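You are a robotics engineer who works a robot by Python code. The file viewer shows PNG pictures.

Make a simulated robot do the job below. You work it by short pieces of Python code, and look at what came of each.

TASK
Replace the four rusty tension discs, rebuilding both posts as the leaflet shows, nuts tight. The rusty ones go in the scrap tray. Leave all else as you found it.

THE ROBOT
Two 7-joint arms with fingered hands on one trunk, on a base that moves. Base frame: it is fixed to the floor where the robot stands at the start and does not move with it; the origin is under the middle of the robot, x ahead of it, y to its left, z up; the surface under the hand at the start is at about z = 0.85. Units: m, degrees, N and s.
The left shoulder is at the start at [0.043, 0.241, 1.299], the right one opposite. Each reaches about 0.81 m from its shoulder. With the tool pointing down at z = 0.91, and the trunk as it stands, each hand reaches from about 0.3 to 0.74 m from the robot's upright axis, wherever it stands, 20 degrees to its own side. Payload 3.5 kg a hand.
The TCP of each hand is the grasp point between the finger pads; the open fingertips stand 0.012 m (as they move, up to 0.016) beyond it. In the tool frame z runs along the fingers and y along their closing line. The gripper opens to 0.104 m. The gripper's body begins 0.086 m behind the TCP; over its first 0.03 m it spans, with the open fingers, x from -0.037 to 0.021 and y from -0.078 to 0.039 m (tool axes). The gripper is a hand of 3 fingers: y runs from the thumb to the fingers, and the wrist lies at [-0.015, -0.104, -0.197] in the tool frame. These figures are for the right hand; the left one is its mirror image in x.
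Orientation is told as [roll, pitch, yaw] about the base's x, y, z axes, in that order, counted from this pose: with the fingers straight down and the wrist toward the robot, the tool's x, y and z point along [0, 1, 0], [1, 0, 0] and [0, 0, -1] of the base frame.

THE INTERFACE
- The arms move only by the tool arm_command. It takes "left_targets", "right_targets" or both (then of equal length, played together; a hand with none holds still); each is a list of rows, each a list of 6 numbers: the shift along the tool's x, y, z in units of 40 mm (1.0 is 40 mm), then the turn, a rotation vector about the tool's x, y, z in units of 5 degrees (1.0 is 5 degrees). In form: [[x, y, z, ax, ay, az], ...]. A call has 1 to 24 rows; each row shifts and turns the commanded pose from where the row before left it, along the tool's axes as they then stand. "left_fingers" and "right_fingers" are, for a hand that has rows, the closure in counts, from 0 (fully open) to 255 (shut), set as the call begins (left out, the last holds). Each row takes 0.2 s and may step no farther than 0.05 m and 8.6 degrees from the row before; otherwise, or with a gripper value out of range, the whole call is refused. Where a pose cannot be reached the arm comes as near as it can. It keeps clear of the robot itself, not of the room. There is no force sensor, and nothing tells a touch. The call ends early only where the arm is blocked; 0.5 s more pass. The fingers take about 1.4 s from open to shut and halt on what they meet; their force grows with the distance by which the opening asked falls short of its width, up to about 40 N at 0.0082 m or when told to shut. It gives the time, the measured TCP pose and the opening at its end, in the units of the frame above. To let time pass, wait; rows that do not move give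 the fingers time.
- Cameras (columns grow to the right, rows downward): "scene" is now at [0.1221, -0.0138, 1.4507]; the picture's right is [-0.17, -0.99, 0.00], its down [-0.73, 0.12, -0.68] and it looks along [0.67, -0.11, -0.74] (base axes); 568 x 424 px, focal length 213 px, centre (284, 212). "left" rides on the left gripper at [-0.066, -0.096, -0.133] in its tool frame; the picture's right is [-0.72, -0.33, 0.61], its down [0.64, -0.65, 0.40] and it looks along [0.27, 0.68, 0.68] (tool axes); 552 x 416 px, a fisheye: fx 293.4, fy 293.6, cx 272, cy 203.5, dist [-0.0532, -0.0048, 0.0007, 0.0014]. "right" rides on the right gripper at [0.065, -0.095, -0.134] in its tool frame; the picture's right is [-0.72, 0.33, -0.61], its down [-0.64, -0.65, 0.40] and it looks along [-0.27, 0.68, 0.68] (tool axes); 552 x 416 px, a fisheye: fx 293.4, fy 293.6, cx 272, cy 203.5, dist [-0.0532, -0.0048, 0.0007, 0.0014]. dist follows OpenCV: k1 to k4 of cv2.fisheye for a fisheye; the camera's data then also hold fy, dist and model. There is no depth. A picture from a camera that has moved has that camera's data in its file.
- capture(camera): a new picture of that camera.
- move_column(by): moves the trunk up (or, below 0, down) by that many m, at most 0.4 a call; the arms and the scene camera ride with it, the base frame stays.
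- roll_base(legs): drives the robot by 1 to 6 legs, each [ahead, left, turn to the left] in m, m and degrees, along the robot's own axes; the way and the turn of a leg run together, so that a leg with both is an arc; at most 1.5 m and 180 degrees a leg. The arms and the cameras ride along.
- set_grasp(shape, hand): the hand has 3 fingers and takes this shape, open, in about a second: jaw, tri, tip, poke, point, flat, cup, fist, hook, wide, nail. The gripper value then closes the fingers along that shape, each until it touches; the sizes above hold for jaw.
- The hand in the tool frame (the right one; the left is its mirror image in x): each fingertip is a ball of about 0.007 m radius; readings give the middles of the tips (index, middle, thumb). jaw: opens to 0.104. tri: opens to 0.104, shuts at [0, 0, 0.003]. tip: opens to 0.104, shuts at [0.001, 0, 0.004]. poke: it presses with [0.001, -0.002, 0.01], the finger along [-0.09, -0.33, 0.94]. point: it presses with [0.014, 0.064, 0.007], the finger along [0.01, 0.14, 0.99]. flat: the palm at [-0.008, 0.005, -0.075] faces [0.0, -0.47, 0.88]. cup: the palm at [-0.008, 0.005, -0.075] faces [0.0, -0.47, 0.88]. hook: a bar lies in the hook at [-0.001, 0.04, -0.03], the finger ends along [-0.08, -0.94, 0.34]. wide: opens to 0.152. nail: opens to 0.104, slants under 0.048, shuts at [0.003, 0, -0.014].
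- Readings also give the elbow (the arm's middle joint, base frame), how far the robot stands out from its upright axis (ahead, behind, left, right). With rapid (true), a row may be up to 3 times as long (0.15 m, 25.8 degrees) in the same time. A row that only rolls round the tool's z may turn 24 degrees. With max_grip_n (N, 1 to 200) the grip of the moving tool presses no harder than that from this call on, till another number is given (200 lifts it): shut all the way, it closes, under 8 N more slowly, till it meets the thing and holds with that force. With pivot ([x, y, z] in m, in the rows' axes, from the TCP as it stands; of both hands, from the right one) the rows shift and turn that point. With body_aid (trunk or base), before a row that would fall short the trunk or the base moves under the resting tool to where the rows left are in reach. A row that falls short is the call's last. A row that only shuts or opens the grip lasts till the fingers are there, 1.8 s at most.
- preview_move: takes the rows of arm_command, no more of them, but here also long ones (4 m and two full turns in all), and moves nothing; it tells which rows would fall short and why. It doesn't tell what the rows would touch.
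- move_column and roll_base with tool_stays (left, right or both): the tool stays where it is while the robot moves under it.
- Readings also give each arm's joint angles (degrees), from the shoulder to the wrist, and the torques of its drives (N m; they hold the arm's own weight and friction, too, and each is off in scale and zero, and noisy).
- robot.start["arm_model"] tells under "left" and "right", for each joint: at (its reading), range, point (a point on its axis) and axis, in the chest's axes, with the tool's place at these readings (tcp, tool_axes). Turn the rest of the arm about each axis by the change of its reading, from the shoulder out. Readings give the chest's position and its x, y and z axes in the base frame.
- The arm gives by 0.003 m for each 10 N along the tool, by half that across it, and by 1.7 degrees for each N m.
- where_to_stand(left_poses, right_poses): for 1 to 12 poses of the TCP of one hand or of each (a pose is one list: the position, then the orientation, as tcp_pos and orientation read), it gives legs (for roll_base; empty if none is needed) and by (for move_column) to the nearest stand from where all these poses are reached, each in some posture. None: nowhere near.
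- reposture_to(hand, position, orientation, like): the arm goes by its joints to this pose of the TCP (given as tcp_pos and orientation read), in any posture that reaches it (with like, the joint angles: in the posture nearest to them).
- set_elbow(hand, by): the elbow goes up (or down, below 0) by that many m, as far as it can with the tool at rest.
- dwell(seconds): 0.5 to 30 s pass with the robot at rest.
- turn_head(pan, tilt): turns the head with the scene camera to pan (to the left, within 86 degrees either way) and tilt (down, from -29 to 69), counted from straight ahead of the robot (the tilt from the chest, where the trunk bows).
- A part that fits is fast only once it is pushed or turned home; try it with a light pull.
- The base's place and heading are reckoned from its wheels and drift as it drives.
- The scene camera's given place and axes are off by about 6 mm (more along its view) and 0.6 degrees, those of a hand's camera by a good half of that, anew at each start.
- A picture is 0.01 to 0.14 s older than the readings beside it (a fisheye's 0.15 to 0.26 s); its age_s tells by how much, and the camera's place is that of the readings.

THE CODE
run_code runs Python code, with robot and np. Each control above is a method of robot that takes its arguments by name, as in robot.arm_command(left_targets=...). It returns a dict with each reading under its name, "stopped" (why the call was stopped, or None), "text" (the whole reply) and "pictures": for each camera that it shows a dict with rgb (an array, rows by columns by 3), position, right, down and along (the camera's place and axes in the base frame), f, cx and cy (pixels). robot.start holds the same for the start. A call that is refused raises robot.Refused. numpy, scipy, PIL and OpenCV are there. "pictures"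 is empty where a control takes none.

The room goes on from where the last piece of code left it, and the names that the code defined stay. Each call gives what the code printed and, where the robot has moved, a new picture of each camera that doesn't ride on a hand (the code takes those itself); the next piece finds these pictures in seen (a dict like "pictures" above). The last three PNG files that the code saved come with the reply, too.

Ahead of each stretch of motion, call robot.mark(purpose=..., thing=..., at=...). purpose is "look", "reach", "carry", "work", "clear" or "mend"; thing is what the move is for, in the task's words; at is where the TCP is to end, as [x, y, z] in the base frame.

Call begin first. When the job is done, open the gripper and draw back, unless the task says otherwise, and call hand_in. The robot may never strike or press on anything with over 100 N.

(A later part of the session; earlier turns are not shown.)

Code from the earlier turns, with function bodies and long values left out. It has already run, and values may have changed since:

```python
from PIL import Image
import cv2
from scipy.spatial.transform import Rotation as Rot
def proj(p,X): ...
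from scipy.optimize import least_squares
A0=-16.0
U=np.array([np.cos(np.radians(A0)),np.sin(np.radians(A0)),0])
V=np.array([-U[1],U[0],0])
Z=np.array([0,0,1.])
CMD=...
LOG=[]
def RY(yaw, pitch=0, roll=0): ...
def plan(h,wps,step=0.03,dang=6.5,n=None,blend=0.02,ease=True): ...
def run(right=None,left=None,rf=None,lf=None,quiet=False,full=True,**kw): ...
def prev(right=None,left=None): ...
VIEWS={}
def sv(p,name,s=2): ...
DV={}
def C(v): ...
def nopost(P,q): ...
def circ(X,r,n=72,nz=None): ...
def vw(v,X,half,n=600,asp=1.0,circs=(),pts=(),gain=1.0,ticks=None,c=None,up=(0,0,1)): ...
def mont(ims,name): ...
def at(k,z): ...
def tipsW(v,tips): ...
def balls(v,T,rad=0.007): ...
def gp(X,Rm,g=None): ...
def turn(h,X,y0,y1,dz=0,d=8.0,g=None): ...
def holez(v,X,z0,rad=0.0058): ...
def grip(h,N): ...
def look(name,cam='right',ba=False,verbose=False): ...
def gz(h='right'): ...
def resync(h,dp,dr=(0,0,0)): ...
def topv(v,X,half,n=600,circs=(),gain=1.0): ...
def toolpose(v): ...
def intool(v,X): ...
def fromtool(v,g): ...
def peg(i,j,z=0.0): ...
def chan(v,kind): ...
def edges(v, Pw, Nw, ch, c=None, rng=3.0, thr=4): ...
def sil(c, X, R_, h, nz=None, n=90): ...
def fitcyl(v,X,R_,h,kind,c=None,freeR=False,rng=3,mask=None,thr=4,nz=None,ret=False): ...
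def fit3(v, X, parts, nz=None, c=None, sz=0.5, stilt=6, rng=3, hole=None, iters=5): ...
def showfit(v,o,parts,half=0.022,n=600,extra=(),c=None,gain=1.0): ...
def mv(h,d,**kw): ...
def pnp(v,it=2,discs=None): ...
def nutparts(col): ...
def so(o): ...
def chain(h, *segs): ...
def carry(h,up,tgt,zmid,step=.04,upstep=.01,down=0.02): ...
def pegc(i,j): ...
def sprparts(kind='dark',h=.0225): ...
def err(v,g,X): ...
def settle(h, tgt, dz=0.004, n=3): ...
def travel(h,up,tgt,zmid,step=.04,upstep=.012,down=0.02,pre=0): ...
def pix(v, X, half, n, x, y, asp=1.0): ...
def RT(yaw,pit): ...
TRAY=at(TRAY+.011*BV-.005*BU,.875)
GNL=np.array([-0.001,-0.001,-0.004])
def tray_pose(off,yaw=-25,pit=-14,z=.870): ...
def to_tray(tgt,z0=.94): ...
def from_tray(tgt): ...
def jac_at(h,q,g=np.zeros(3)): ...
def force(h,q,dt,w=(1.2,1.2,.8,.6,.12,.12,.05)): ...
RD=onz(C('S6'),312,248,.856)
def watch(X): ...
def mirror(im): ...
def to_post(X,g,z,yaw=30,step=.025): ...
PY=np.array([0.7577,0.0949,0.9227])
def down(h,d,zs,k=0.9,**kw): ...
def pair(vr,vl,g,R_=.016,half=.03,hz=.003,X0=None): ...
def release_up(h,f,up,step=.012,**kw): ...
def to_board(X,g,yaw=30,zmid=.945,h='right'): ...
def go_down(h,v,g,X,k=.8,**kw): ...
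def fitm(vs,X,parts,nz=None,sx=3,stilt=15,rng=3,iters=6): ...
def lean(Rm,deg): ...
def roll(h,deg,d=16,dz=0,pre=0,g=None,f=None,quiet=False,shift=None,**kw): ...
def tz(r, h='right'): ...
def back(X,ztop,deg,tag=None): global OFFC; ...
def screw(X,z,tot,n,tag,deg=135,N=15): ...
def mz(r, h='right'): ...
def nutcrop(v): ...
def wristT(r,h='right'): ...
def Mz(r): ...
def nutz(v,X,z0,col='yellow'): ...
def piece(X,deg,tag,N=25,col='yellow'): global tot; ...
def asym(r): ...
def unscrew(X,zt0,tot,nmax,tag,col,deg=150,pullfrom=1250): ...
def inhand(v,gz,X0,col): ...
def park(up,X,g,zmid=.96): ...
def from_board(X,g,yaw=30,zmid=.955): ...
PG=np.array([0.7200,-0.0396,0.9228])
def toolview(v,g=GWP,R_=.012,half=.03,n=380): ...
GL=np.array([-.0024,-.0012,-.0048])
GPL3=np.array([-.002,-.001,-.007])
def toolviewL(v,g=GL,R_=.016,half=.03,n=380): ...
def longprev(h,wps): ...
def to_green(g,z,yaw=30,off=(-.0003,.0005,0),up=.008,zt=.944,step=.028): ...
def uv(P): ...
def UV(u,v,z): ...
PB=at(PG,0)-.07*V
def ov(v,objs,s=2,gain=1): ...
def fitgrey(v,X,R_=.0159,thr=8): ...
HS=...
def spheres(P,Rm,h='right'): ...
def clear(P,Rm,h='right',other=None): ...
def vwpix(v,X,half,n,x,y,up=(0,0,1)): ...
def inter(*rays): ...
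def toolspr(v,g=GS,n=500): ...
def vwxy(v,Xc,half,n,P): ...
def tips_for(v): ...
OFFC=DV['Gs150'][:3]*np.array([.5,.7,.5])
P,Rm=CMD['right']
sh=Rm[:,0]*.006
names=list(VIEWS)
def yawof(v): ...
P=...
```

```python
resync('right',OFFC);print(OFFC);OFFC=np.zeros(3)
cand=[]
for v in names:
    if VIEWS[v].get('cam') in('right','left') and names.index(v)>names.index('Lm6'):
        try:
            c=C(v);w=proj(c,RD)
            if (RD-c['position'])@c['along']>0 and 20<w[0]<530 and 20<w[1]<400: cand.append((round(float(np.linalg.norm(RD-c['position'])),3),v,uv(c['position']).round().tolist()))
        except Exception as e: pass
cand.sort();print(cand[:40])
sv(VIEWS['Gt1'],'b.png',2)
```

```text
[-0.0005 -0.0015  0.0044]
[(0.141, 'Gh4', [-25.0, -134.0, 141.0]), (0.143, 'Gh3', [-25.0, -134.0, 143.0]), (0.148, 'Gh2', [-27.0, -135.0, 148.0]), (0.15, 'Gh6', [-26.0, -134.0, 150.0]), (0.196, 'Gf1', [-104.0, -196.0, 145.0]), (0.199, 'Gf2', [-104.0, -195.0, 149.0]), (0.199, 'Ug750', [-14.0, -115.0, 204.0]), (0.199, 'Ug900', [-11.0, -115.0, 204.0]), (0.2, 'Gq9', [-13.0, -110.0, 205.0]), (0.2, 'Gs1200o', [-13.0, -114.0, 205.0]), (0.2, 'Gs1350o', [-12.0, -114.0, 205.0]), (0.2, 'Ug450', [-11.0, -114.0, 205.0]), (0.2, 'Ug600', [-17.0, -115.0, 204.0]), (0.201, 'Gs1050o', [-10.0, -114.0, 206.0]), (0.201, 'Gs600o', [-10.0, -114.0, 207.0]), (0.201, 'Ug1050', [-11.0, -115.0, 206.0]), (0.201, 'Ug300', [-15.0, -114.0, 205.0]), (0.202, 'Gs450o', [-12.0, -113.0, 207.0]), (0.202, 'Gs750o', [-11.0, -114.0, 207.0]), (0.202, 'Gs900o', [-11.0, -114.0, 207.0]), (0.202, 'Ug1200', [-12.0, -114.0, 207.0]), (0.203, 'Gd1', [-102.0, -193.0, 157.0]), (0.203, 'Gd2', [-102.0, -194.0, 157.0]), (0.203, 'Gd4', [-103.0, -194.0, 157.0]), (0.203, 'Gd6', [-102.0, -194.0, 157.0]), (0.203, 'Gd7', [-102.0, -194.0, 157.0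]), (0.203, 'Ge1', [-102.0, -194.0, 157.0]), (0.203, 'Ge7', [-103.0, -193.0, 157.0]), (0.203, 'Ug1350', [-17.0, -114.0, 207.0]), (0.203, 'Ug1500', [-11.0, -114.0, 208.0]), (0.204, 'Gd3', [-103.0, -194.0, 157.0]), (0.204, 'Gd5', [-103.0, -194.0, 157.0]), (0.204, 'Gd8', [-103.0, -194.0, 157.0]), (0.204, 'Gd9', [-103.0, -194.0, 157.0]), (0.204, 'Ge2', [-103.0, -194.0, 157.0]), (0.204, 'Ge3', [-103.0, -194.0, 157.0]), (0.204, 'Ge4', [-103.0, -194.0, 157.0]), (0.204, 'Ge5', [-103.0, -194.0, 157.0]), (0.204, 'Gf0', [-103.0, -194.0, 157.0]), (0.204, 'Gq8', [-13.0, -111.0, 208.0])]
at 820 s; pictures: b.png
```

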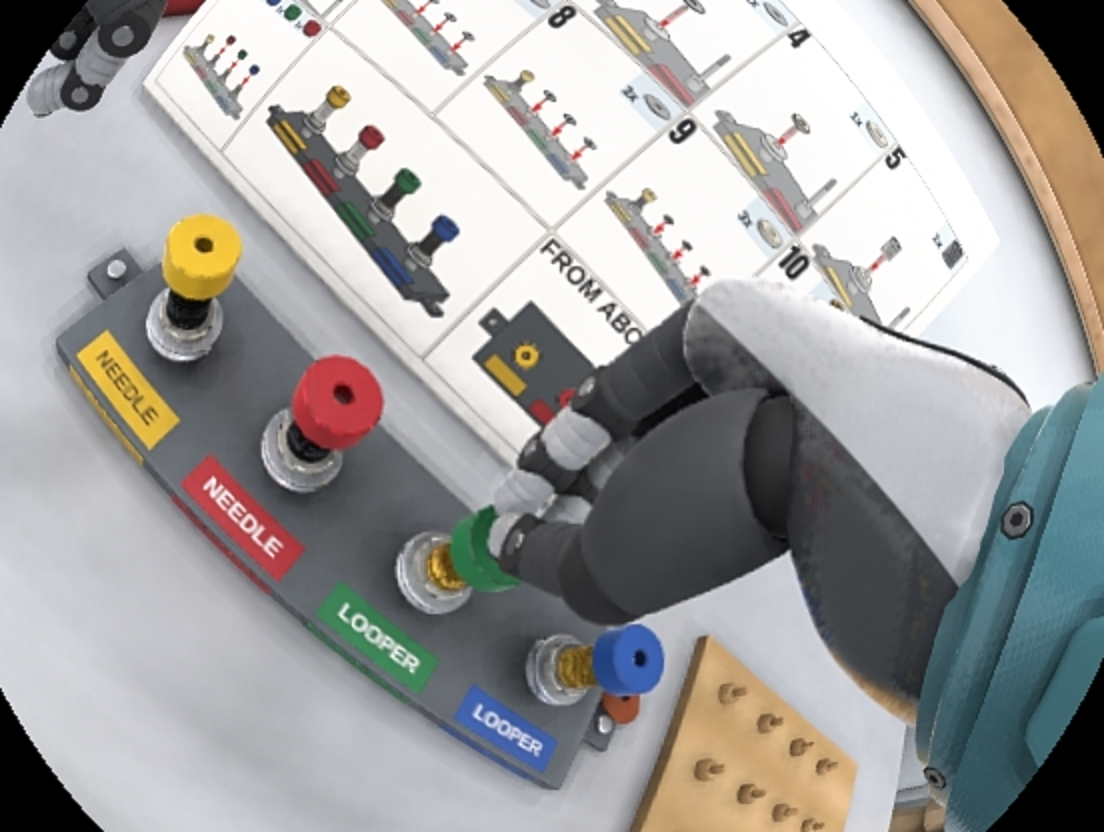

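```python
def leafv(v,v0=260,v1=-130,z0=0,z1=260,s=3.5):
    c=C(v);a=np.arange(v0,v1,-1/s);b=np.arange(z1,z0,-1/s/1.156);gx,gy=np.meshgrid(a,b)
    P=at(PG,.8485)+((82+.58*gy)[...,None]*U+gx[...,None]*V+gy[...,None]*Z)*1e-3
    w=proj(c,P).astype(np.float32);return cv2.remap(VIEWS[v]['rgb'],w[...,0],w[...,1],cv2.INTER_CUBIC)
Image.fromarray(leafv('Gt1',260,-110,0,220,4)).save('a.png')
mont([vw('Gh4',RD,.035,n=500),vw('Gs1350o',RD,.035,n=500),vw('Gf1',RD,.035,n=500)],'b.png')
mont([topv('Gh4',at(RD,.853),.05,n=700),topv('Gs1350o',at(RD,.853),.05,n=700)],'c.png')
```

```text
at 820 s; pictures: a.png, b.png, c.png
```

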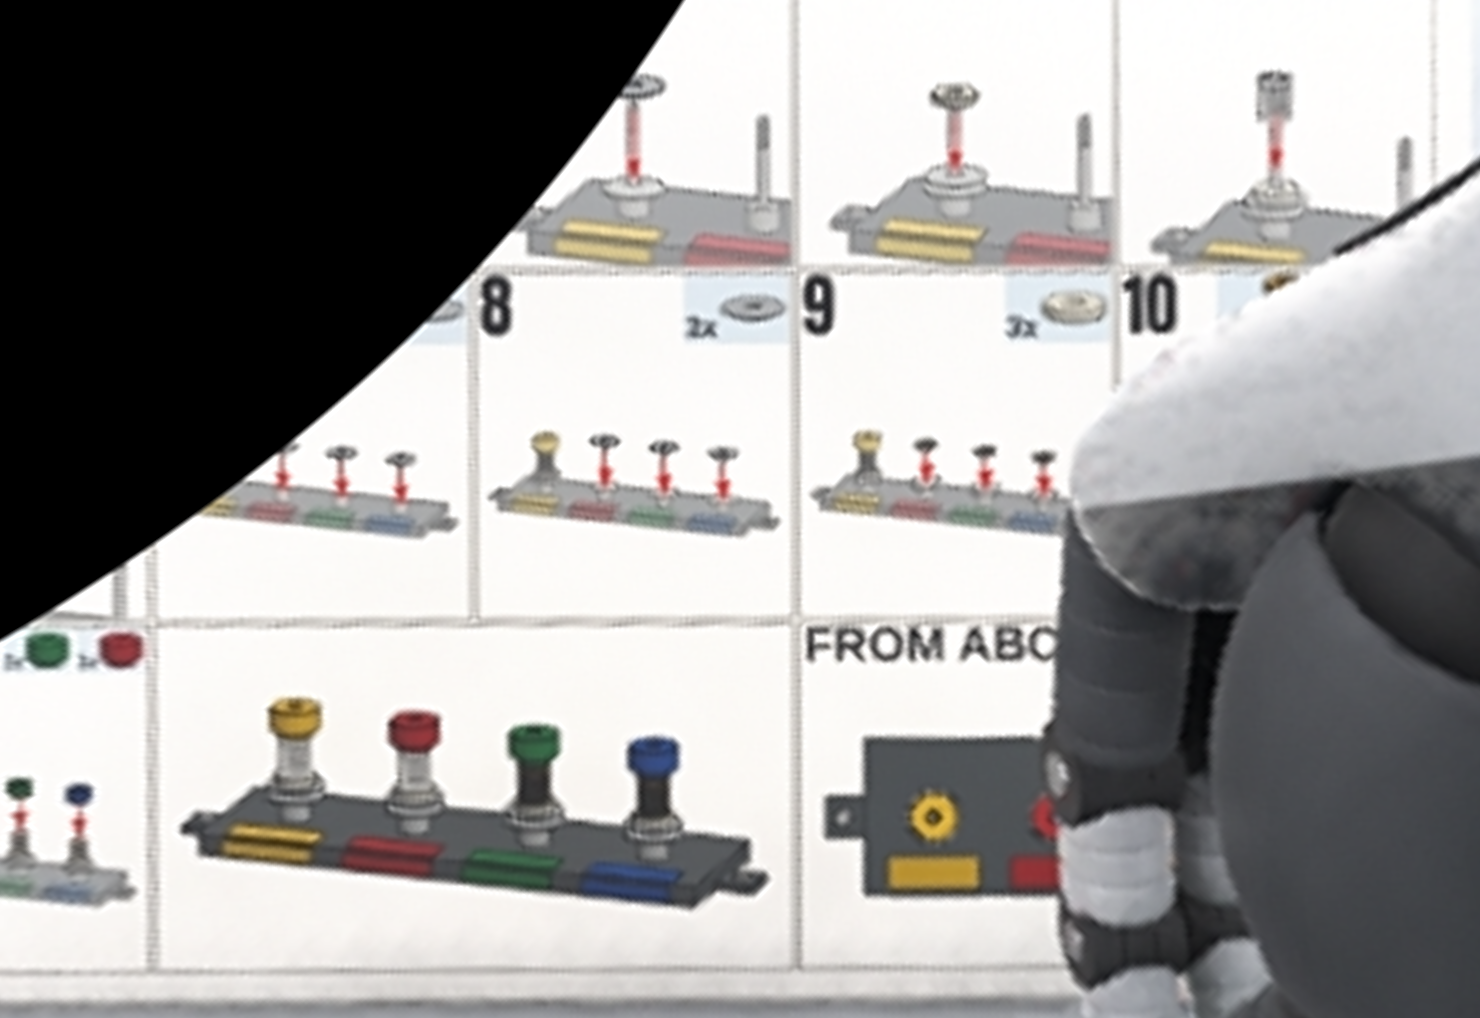

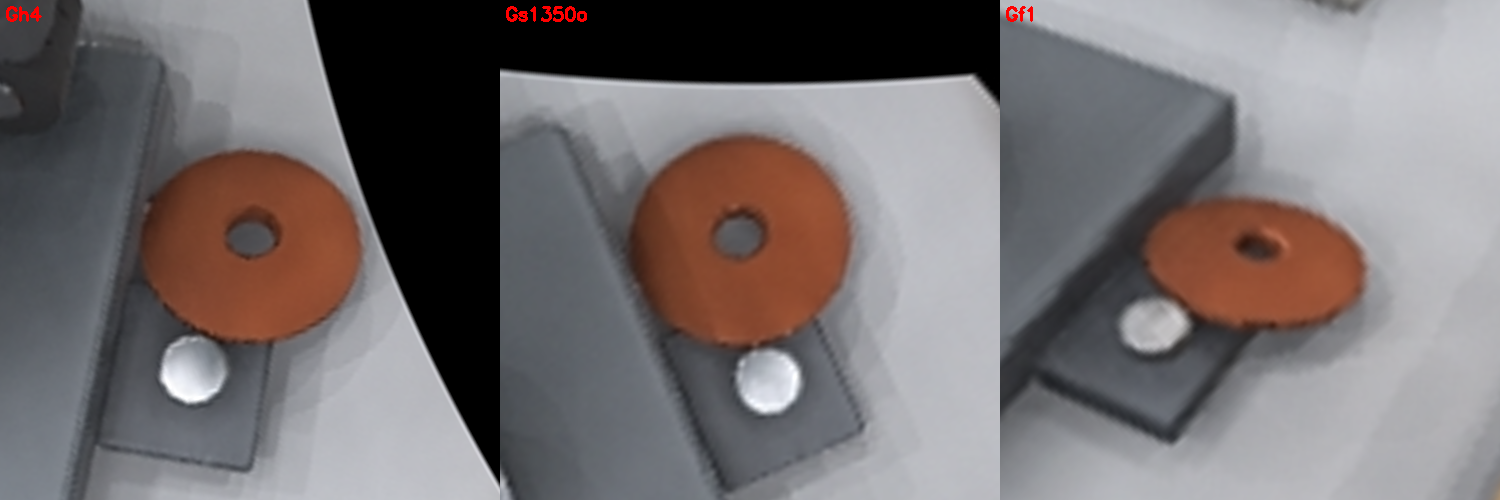

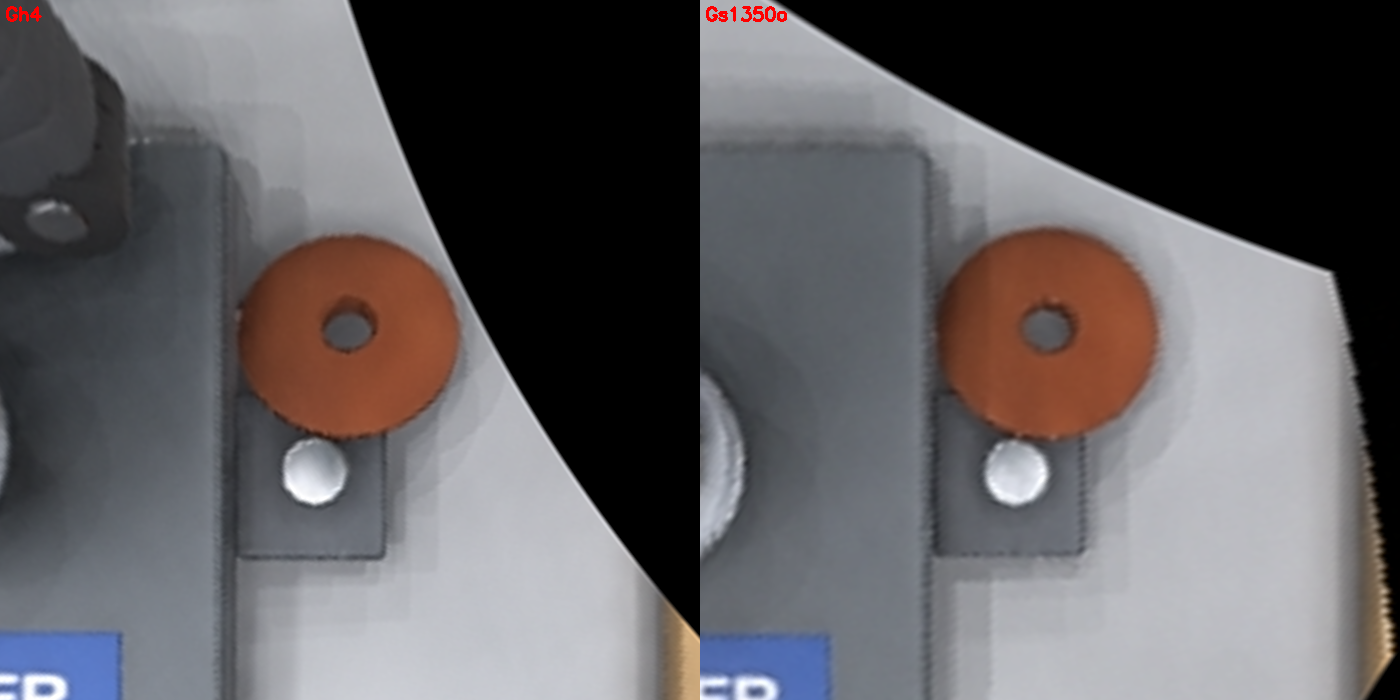

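```python
def leafscore(v,Q):
    c=C(v);w=proj(c,Q);d=Q-c['position']
    if d@c['along']<=0 or not(25<w[0]<525 and 25<w[1]<390): return None
    return float(np.linalg.norm(d))
out=[]
for Q in (UV(82+.58*250,-100,250),UV(82+.58*150,-80,150)):
    s=sorted([(leafscore(v,Q),v) for v in names if VIEWS[v].get('cam') in('left','right') and v in DV and leafscore(v,Q)]);print(s[:25])
Image.fromarray(leafv('Gt1',60,-180,80,300,4)).save('a.png')
Image.fromarray(leafv('R1',270,-180,0,300,3)).save('b.png')
Image.fromarray(leafv('G0',270,-180,0,300,3)).save('c.png')
```

```text
[(0.3458648177709338, 'R2'), (0.3549983142011886, 'R1'), (0.3563366836378619, 'Ge6l'), (0.35780955348039434, 'Gd5l'), (0.36367042628082796, 'G3'), (0.3638071573364631, 'Gs1470'), (0.3643217642625159, 'Gt1'), (0.3653902916095281, 'Gs1585'), (0.3668173293923118, 'Gp9'), (0.3683142493537451, 'Gp6'), (0.3936566408829554, 'Rw6'), (0.3977473133631481, 'Rw12'), (0.39774897678932863, 'Rw11'), (0.39846794590671286, 'Rw10'), (0.39986430841033377, 'Rw9'), (0.39988767664885844, 'Rw8'), (0.4002450120768213, 'Rw7'), (0.44271961223045936, 'R3'), (0.4441074633662283, 'R8'), (0.4449166635129983, 'R6'), (0.44527262415992164, 'Ty540'), (0.44561268731966813, 'Ty810'), (0.44571605808431747, 'Ty1710'), (0.4457728566320771, 'Ty675'), (0.44584574686815476, 'Ty1080')]
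[(0.2115027851082869, 'Gh1'), (0.2798381221570431, 'Gs1530'), (0.28685917552612145, 'Gs150'), (0.28772771005289716, 'G2'), (0.28802688118468595, 'G1'), (0.288245730274052, 'Ug600o'), (0.28883254896510424, 'Ug1200o'), (0.288969027773112, 'Ug900o'), (0.2889812729094103, 'Ug1050o'), (0.2894487621384711, 'Ug750o'), (0.2894958919231745, 'Ug450o'), (0.2898371928198743, 'Ug1500o'), (0.2898710711238363, 'Gs1350'), (0.289892857460259, 'Gs600'), (0.289964834115987, 'Ug1350o'), (0.2903552274585443, 'Gj7'), (0.29043400128292096, 'Gs900'), (0.29048661907892814, 'Ug150o'), (0.29067457097701593, 'Gs1050'), (0.2909416342771075, 'Gs750'), (0.2909529017908852, 'Gs450'), (0.291118800031138, 'Ug300o'), (0.29126834956874237, 'Gs1500'), (0.29193685712604067, 'Gs300'), (0.2921126235207945, 'Gs1200')]
at 820 s; pictures: a.png, b.png, c.png
```

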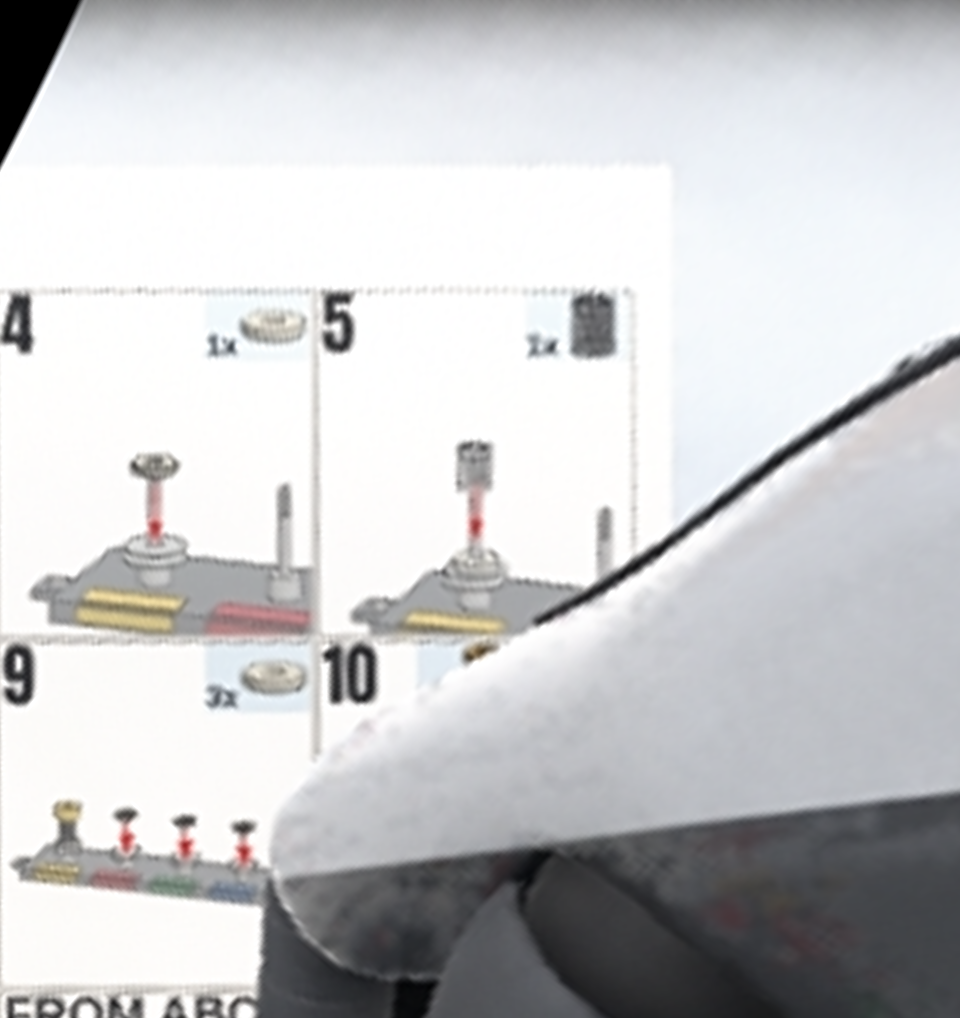

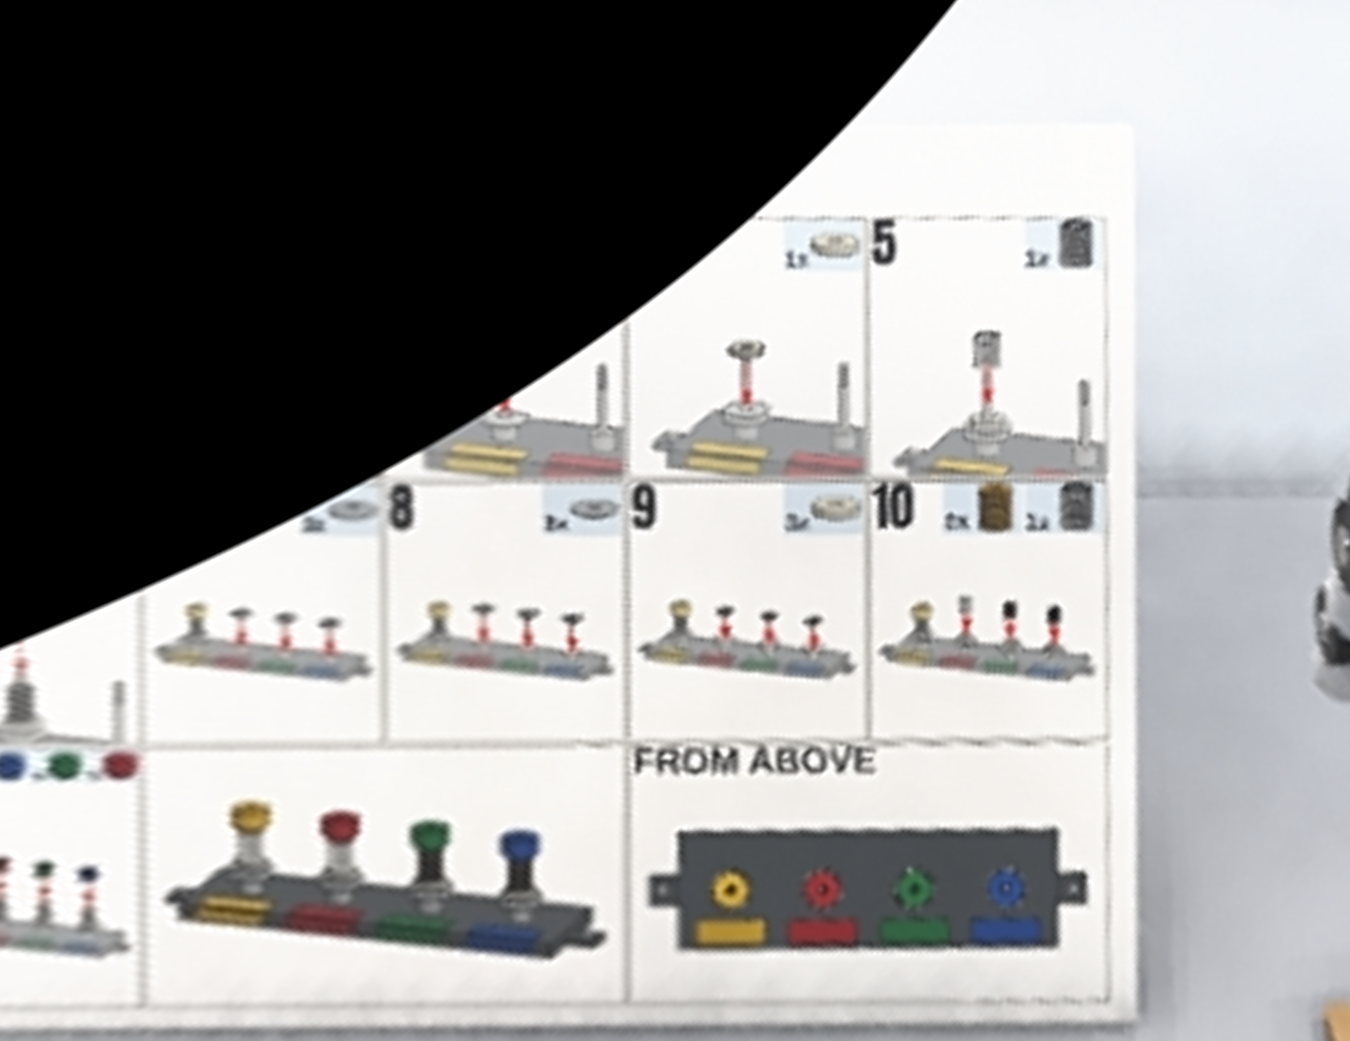

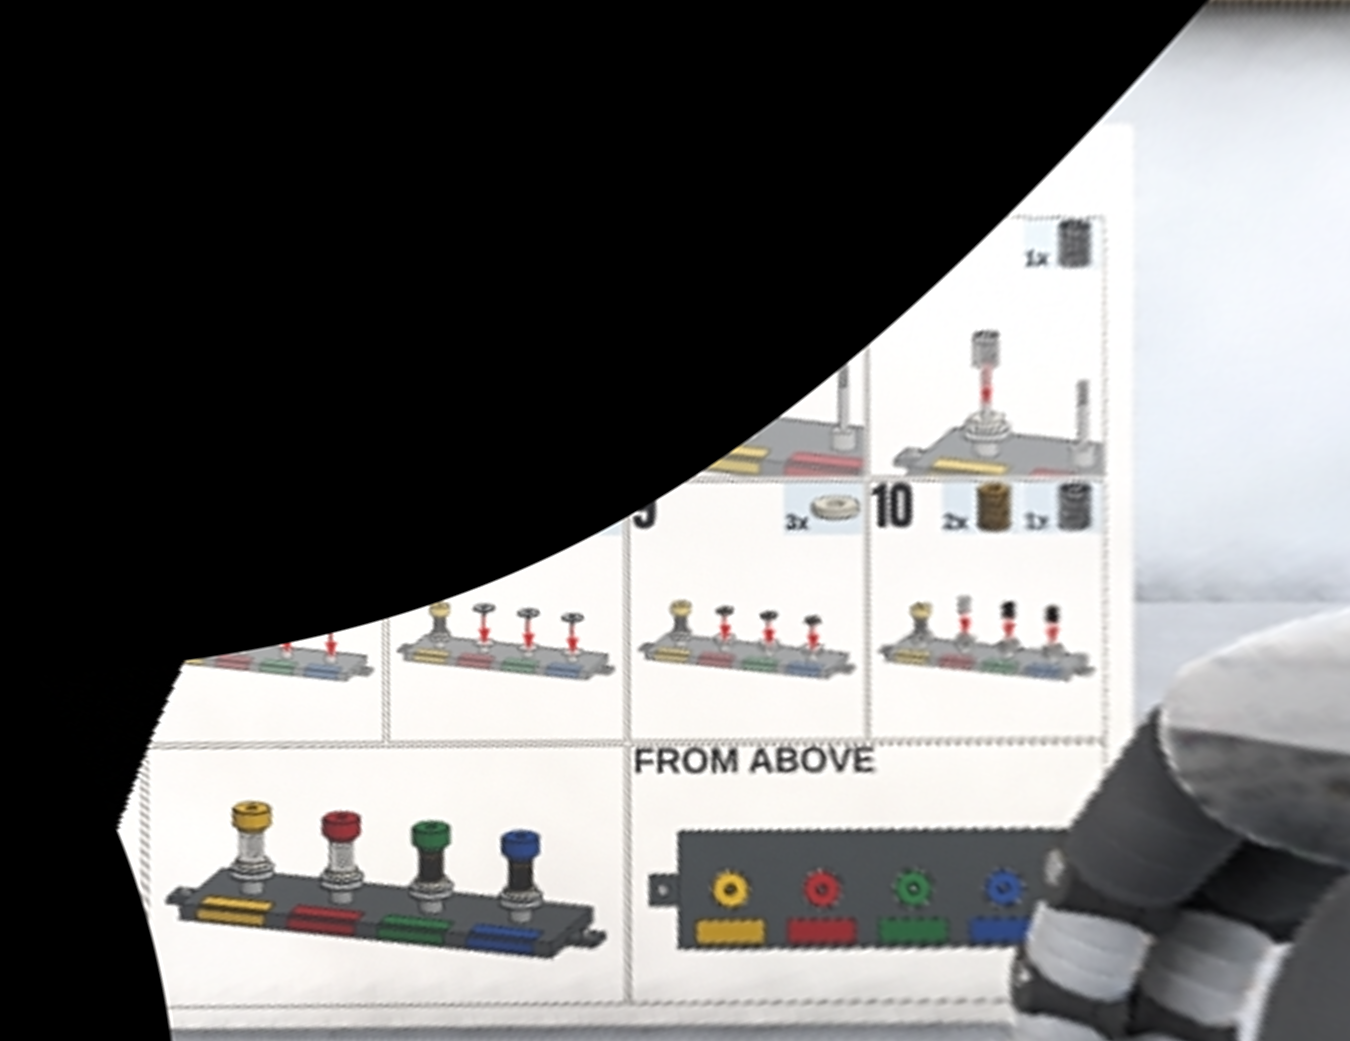

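```python
def gridtop(v,z,u0=-40,u1=110,v0=-90,v1=-230,s=5):
    c=C(v);a=np.arange(v0,v1,-1/s);b=np.arange(u1,u0,-1/s);gx,gy=np.meshgrid(a,b)
    P=at(PG,.8485+z*1e-3)+(gy[...,None]*U+gx[...,None]*V)*1e-3
    w=proj(c,P).astype(np.float32);im=cv2.remap(VIEWS[v]['rgb'],w[...,0],w[...,1],cv2.INTER_CUBIC).copy()
    for u_ in range(int(np.ceil(u0/20)*20),u1,20):
        y=int((u1-u_)*s);cv2.line(im,(0,y),(12,y),(255,0,0),1);cv2.putText(im,str(u_),(14,y+4),0,.4,(255,0,0),1)
    for v_ in range(int(np.ceil(v1/20)*20),v0,20):
        x=int((v0-v_)*s);cv2.line(im,(x,0),(x,12),(255,0,0),1);cv2.putText(im,str(v_),(x-15,25),0,.4,(255,0,0),1)
    return im
mont([gridtop('Gf1',0),gridtop('Gs1440',0)],'a.png')
# fit of the disc
for v in ('Gh4','Gs1350o','Gf1'):
    try:
        o=fit3(v,UV(20,-126.5,4.5),[dict(R=.0159,h=.001,kind='rust',thr=8)],nz=Z+.2*U,sz=2,stilt=10,rng=5);print(v,uv(o['X']),o['n']@U,o['n']@V,o['cnt'],o['res'])
    except Exception as e: print(v,e)
print(GPL3,GL,GNL,TRAY,uv(at(TRAY,.85)))
for yaw in (-15,-20,-30,-40):
    T=gp(UV(40,-152,1),RY(yaw),np.array([-.002,-.001,-.0075]))
    print(yaw,longprev('left',[(UV(-20,-60,120),RY(-35)),(T[0]+.08*Z,T[1]),T]).split('\n')[0],clear(*T,'left'))
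```

```text
Gh4 [  20.8 -126.1    3.4] 0.2107197435541686 0.019116168924925316 [86] 0.09265203108926645
Gs1350o [  20.9 -126.     3. ] 0.2036749162352081 0.059013882279077105 [86] 0.08908293044285905
Gf1 [  20.  -126.     4.3] 0.2334510776432903 -0.007015969609858047 [86] 0.16169024559044845
[-0.002 -0.001 -0.007] [-0.0024 -0.0012 -0.0048] [-0.001 -0.001 -0.004] [1.0073 0.3595 0.875 ] [166.2 462.8   1.5]
-15 left hand would fall short: row 1, 2, 3 (row 1: the arm would meet the other arm; short by 0.058 m and 3.0 degrees; the last pose is in reach with the trunk moved by -0.2 m; with body_aid the robot looks for a place from which the rows are in reach) [28, 18, -2]
-20 left hand would fall short: row 1, 2, 3 (row 1: the arm would meet the other arm; short by 0.058 m and 3.0 degrees; the last pose is in reach with the trunk moved by -0.2 m; with body_aid the robot looks for a place from which the rows are in reach) [28, 14, -2]
-30 left hand would fall short: row 1, 2, 3 (row 1: the arm would meet the other arm; short by 0.058 m and 3.0 degrees; the last pose is in reach with the trunk moved by -0.2 m; with body_aid the robot looks for a place from which the rows are in reach) [25, 7, -2]
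-40 left hand would fall short: row 1, 2, 3 (row 1: the arm would meet the other arm; short by 0.058 m and 3.0 degrees; the last pose is in reach with the trunk moved by -0.2 m; with body_aid the robot looks for a place from which the rows are in reach) [17, 0, -2]
at 820 s; pictures: scene, a.png
```

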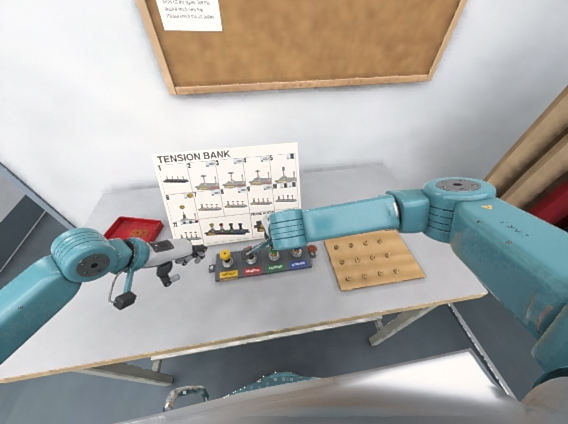

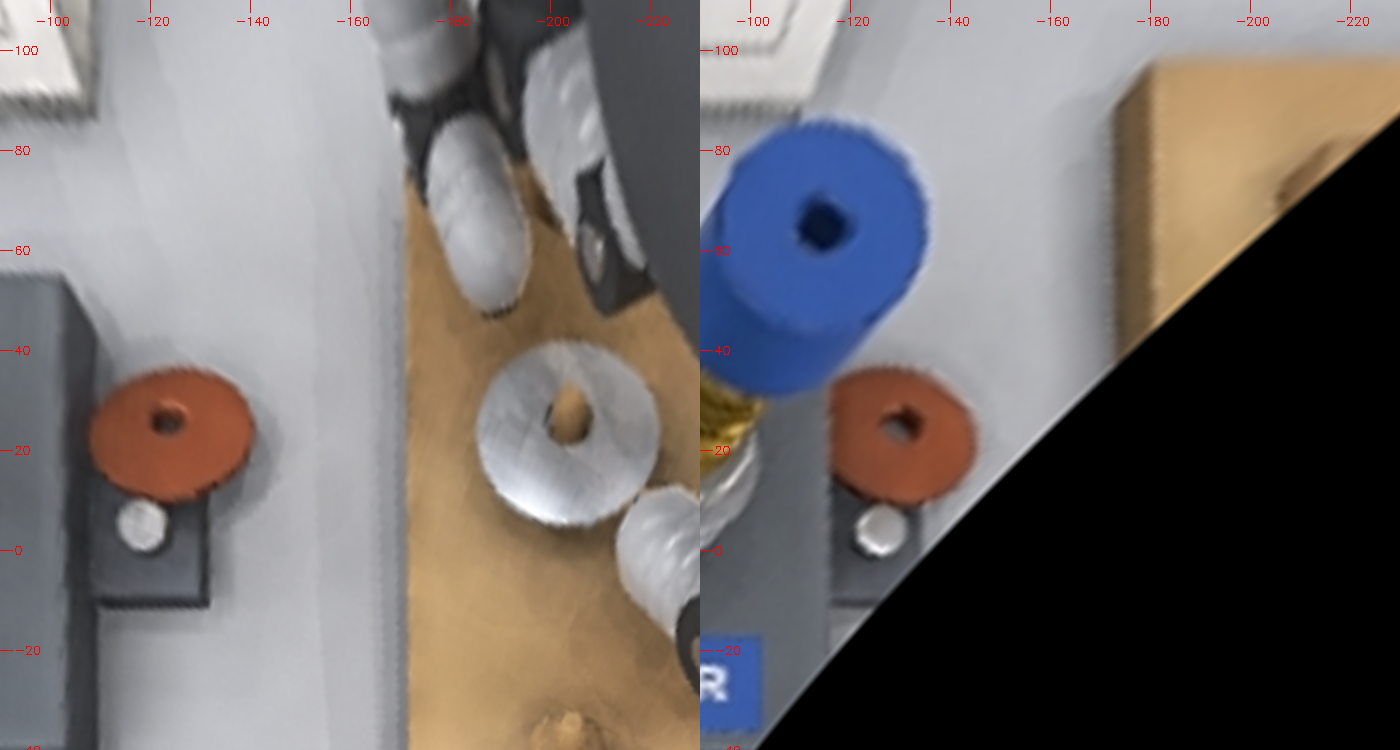

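```python
r=LOG[-1][1];print({k:v for k,v in r.items() if 'chest' in k or 'left_joint a' in k})
AM=robot.start['arm_model']['left']
def fkc(q,AM=AM):
    P=np.array(AM['tcp']);Rm=np.array(AM['tool_axes']).T
    for i in range(6,-1,-1):
        Rr=Rot.from_rotvec(np.array(AM['axis'][i])*np.radians(q[i]-AM['at'][i])).as_matrix();p=np.array(AM['point'][i]);P=p+Rr@(P-p);Rm=Rr@Rm
    return P,Rm
ck=[k for k in r if 'chest' in k];print(ck)
```

```text
{'left_joint angles': [23.8, 48.1, -34.7, 121.0, 54.6, -65.9, -3.8], 'chest position': [0.3131, 0.117, 1.2983], 'chest axes': [[0.9606, -0.2703, -0.0645], [0.2709, 0.9626, 0.0001], [0.062, -0.0176, 0.9979]]}
['chest position', 'chest axes']
at 820 s; pictures: none, as the robot has not moved
```

```python
CP=np.array(r['chest position']);CA=np.array(r['chest axes']).T
def fkb(q): P,Rm=fkc(q);return CP+CA@P,CA@Rm
print(fkb(r['left_joint angles']),CMD['left'])
lo=np.array(AM['range'])[:,0]+2;hi=np.array(AM['range'])[:,1]-2
def ikl(T,q0):
    def f(q):
        P,Rm=fkb(q);return np.r_[(P-T[0])*1e3,np.degrees(Rot.from_matrix(Rm.T@T[1]).as_rotvec())*3,(q-q0)*.002]
    s=least_squares(f,np.clip(q0,lo+.1,hi-.1),bounds=(lo,hi));return s.x.round(),np.abs(s.fun[:3]).max().round(1),(np.abs(s.fun[3:6]).max()/3).round(1)
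q0=np.array(r['left_joint angles'])
for (u_,v_) in ((20,-126),(46,-146),(30,-150),(-40,-146)):
    for yaw in (-10,-15,-20,-30):
        T=gp(UV(u_,v_,1),RY(yaw),np.array([-.002,-.001,-.0075]));print(u_,v_,yaw,ikl(T,q0))
```

```text
(array([0.7238, 0.1874, 0.9529]), array([[ 0.9134,  0.407 ,  0.0005],
       [ 0.4071, -0.9134, -0.0022],
       [-0.0005,  0.0023, -1.    ]])) [array([0.723 , 0.1884, 0.955 ]), array([[ 0.9135,  0.4067,  0.    ],
       [ 0.4067, -0.9135,  0.    ],
       [ 0.    ,  0.    , -1.    ]])]
20 -126 -10 (array([ 56., -21., -90.,  42.,  19., -58.,  74.]), np.float64(0.5), np.float64(0.2))
20 -126 -15 (array([ 47., -21., -70.,  44.,   3., -58.,  57.]), np.float64(0.0), np.float64(0.0))
20 -126 -20 (array([ 43., -21., -61.,  46.,  -1., -56.,  46.]), np.float64(0.0), np.float64(0.0))
20 -126 -30 (array([ 42., -19., -57.,  48.,   4., -52.,  31.]), np.float64(0.0), np.float64(0.0))
46 -146 -10 (array([ 57., -21., -90.,  39.,  19., -51.,  73.]), np.float64(14.0), np.float64(3.8))
46 -146 -15 (array([ 58., -21., -90.,  38.,  21., -48.,  68.]), np.float64(11.7), np.float64(2.9))
46 -146 -20 (array([ 58., -21., -90.,  37.,  24., -45.,  61.]), np.float64(9.6), np.float64(2.1))
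46 -146 -30 (array([ 59., -21., -90.,  34.,  32., -39.,  47.]), np.float64(6.6), np.float64(1.8))
30 -150 -10 (array([ 56., -21., -90.,  42.,  18., -54.,  75.]), np.float64(12.0), np.float64(3.4))
30 -150 -15 (array([ 57., -21., -90.,  41.,  20., -51.,  69.]), np.float64(9.6), np.float64(2.5))
30 -150 -20 (array([ 57., -21., -90.,  40.,  22., -48.,  63.]), np.float64(7.4), np.float64(1.7))
30 -150 -30 (array([ 58., -21., -90.,  37.,  30., -42.,  50.]), np.float64(3.9), np.float64(1.0))
-40 -146 -10 (array([ 43., -21., -78.,  54.,  -0., -69.,  71.]), np.float64(0.0), np.float64(0.0))
-40 -146 -15 (array([ 37., -21., -68.,  56.,  -8., -66.,  59.]), np.float64(0.0), np.float64(0.0))
-40 -146 -20 (array([ 34., -21., -63.,  58.,  -9., -64.,  49.]), np.float64(0.0), np.float64(0.0))
-40 -146 -30 (array([ 34., -19., -61.,  60.,  -4., -60.,  37.]), np.float64(0.0), np.float64(0.0))
at 820 s; pictures: none, as the robot has not moved
```

```python
GTRI=np.array([-.0014,.0014,0.011])   # middle of the three shut tips, at their underside
D0=UV(20.3,-126.0,6)
T=gp(D0+.018*Z,RY(0),GTRI)
path=plan('right',[(UV(5,-30,104),RY(3)),(UV(18,-122,102),RY(0)),(T[0]+.035*Z,T[1]),T],step=.028,blend=.03)
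print([clear(*p,'right')[0] for p in path]);print(HS.round(3))
prev(right=path)
```

```text
[34, 45, 37, 35, 40, 42, 33, 33, 33]
[[ 0.002  0.014 -0.013  0.008]
 [ 0.     0.037 -0.018  0.009]
 [ 0.     0.052 -0.035  0.011]
 [ 0.     0.052 -0.07   0.013]
 [-0.009 -0.004 -0.053  0.008]
 [-0.015  0.01  -0.033  0.008]
 [-0.018  0.04  -0.04   0.01 ]
 [ 0.    -0.027 -0.015  0.008]
 [ 0.    -0.05  -0.02   0.009]
 [ 0.    -0.06  -0.055  0.012]
 [ 0.    -0.04  -0.08   0.022]
 [-0.01  -0.02  -0.11   0.035]
 [-0.012 -0.06  -0.155  0.04 ]
 [-0.015 -0.104 -0.197  0.05 ]
 [ 0.065 -0.095 -0.134  0.028]]
every row is in reach
right fingertips at the last pose, as now bent (base frame): [[0.712, -0.161, 0.881], [0.706, -0.177, 0.881], [0.696, -0.163, 0.882]]
at 820 s; pictures: scene
```

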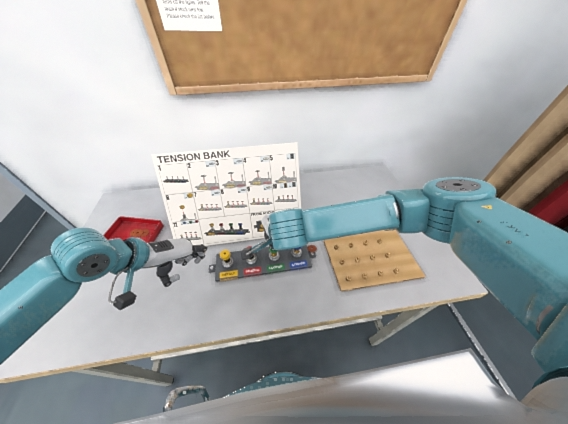

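```python
robot.mark(purpose='mend',thing='dropped rusty disc',at=[float(x) for x in T[0]])
r=run(right=path,max_grip_n=8)
look('Hd1');look('Hd1l','left')
print(uv(fromtool('Hd1',GTRI)))
tp=[fromtool('Hd1',t) for t in r['right_fingertips']]
mont([vw('Hd1',D0+.008*Z,.045,n=700,pts=tp),vw('Hd1l',D0+.008*Z,.045,n=700,pts=tp)],'a.png')
```

```text
right t 822.1 tcp [0.7033, -0.1639, 0.885] err mm [-0.5  0.7  1.5] deg [ 0.  -0.2  0.6] gap 0.0 stopped None
  tips [[0.0065, 0.0035, 0.0042], [-0.0112, 0.0017, 0.0033], [0.0009, -0.0039, 0.0019]] 
  q [66.4, 41.5, -98.3, 105.7, 22.4, -63.2, 86.0] tq [10.64, 1.53, 3.57, 1.98, -0.42, 0.01, 0.07] chest [0.3133, 0.1172, 1.2985]
Hd1 landmarks 10 dv [-0.7  1.2  1.5] [ 0.07 -0.24  0.66]
Hd1l landmarks 30 dv [2.8 1.2 0.6] [ 0.15 -0.04  0.05]
[  19.4 -125.    25.5]
at 822 s; pictures: scene, a.png
```

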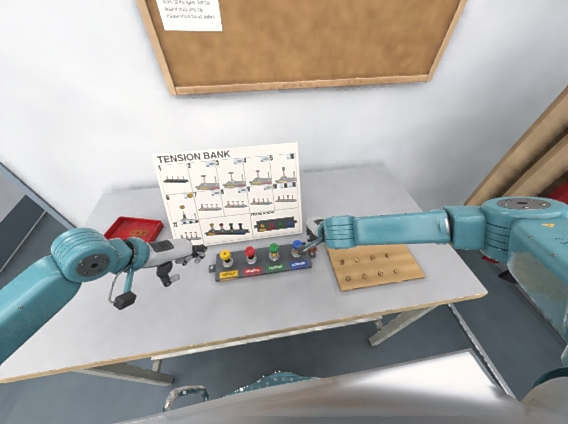

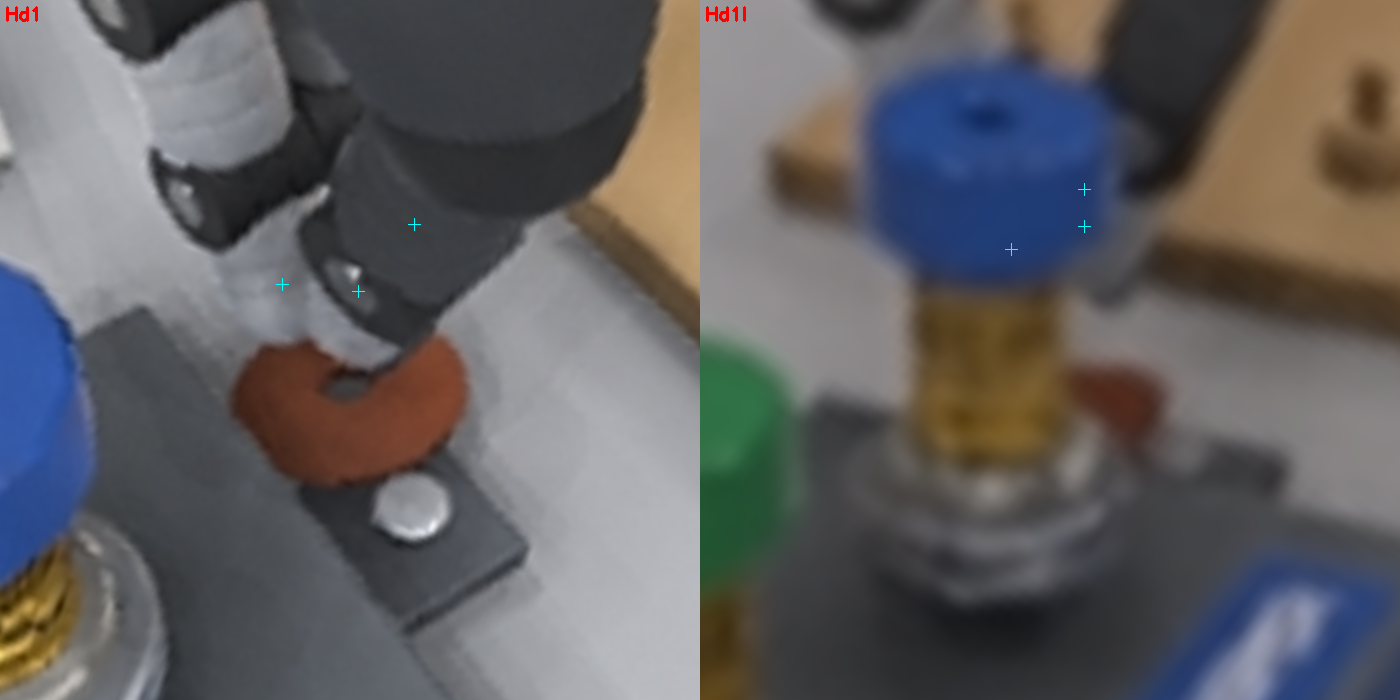

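```python
Xc=D0+.008*Z
Q=inter(vwpix('Hd1',Xc,.045,700,362,379),vwpix('Hd1l',Xc,.045,700,405,305));print(Q)
Q=Q[0] if isinstance(Q,tuple) else Q
print(uv(Q),intool('Hd1',Q))
mont([vw('Hd1',Xc+.005*Z,.022,n=700,gain=1.3),vw('Hd1l',Xc+.005*Z,.025,n=700,gain=1.4),vw('Gt1l',at(PG,.935),.025,n=700,gain=1.4,pts=[fromtool('Gt1',t) for t in LOG[-2][1]['right_fingertips']]+[fromtool('Gt1',(0,0,.011))])],'a.png')
```

```text
(array([ 0.6958, -0.1573,  0.8742]), [np.float64(0.43), np.float64(0.43)])
[   9.2 -119.9   25.7] [ 0.0039 -0.0087  0.0108]
at 822 s; pictures: none, as the robot has not moved
```

```python
mont([vw('Hd1',Xc+.005*Z,.022,n=600,gain=1.3),vw('Hd1l',Xc+.005*Z,.025,n=600,gain=1.4),vw('Gt1l',at(PG,.935),.025,n=600,gain=1.4,pts=[fromtool('Gt1',t) for t in LOG[-2][1]['right_fingertips']]+[fromtool('Gt1',(0,0,.011))])],'d.png');print('ok')
```

```text
ok
at 822 s; pictures: d.png
```

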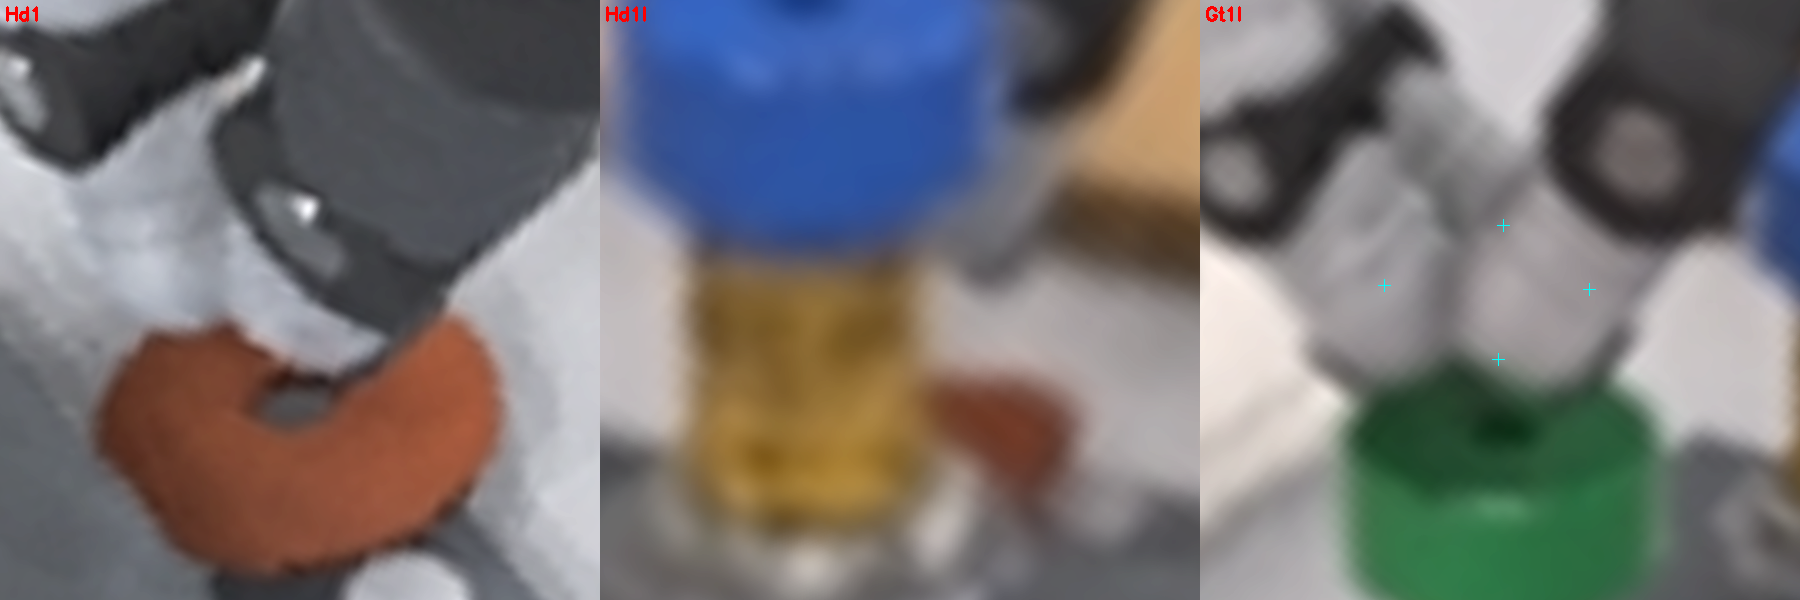

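```python
r0=LOG[-1][1]
robot.mark(purpose='mend',thing='dropped rusty disc',at=[float(x) for x in CMD['right'][0]-.0195*Z])
r=down('right',.0018*U-.001*V,[.004,.011,.016,.0185,.0195],k=1,max_grip_n=8)
look('Hd2');look('Hd2l','left')
print(uv(fromtool('Hd2',GTRI)),force('right',r['right_joint angles'],np.array(r['right_joint torques'])-np.array(r0['right_joint torques']))[0])
def rfit(v,X,nz=None):
    o=fit3(v,X,[dict(R=.0159,h=.001,kind='rust',thr=12)],nz=nz,sz=.5,stilt=5,rng=5);print(v,'disc',uv(o['X']),round(float(o['n']@U),2),round(float(o['n']@V),2),o['cnt'],round(o['res'],2));return o
o=rfit('Hd2',UV(20.5,-126,3.6),Z+.2*U)
mont([vw('Hd2',D0,.03,n=600,gain=1.2),vw('Hd1',D0,.03,n=600,gain=1.2),vw('Hd2l',D0,.03,n=600,gain=1.2)],'a.png')
```

```text
right t 823.4 tcp [0.7085, -0.1666, 0.8689] err mm [ 3.2 -0.6  4.9] deg [ 0.2 -0.4  0.6] gap 0.0 stopped None
  tips [[0.0065, 0.0035, 0.0042], [-0.0112, 0.0017, 0.0033], [0.0009, -0.0039, 0.0019]] 
  q [64.7, 40.2, -98.2, 102.4, 20.8, -61.0, 86.2] tq [7.64, 1.5, 1.11, 0.87, 0.26, -0.19, -0.05] chest [0.3128, 0.1175, 1.2986]
Hd2 landmarks 8 dv [2.5 2.2 5.3] [ 0.19 -0.48  0.69]
Hd2l landmarks 31 dv [2.4 1.5 0.8] [ 0.14 -0.06  0.06]
Traceback (most recent call last):
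  File "code239", line 5, in <module>
    print(uv(fromtool('Hd2',GTRI)),force('right',r['right_joint angles'],np.array(r['right_joint torques'])-np.array(r0['right_joint torques']))[0])
                                   ~~~~~^^^^^^^^^^^^^^^^^^^^^^^^^^^^^^^^^^^^^^^^^^^^^^^^^^^^^^^^^^^^^^^^^^^^^^^^^^^^^^^^^^^^^^^^^^^^^^^^^^^^^^^^
  File "code61", line 8, in force
    J=jac_at(h,q,np.array([0,0,-.004]));w=np.array(w)
  File "code61", line 3, in jac_at
    p0,R0_,_=fk(h,q);x0=p0+R0_@g;J=np.zeros((3,7))
             ~~^^^^^
  File "code4", line 8, in fk
    m=AM[h]; Rm=np.eye(3); t=np.zeros(3); pts=[]
      ~~^^^
KeyError: 'right'
at 823 s; pictures: scene
```

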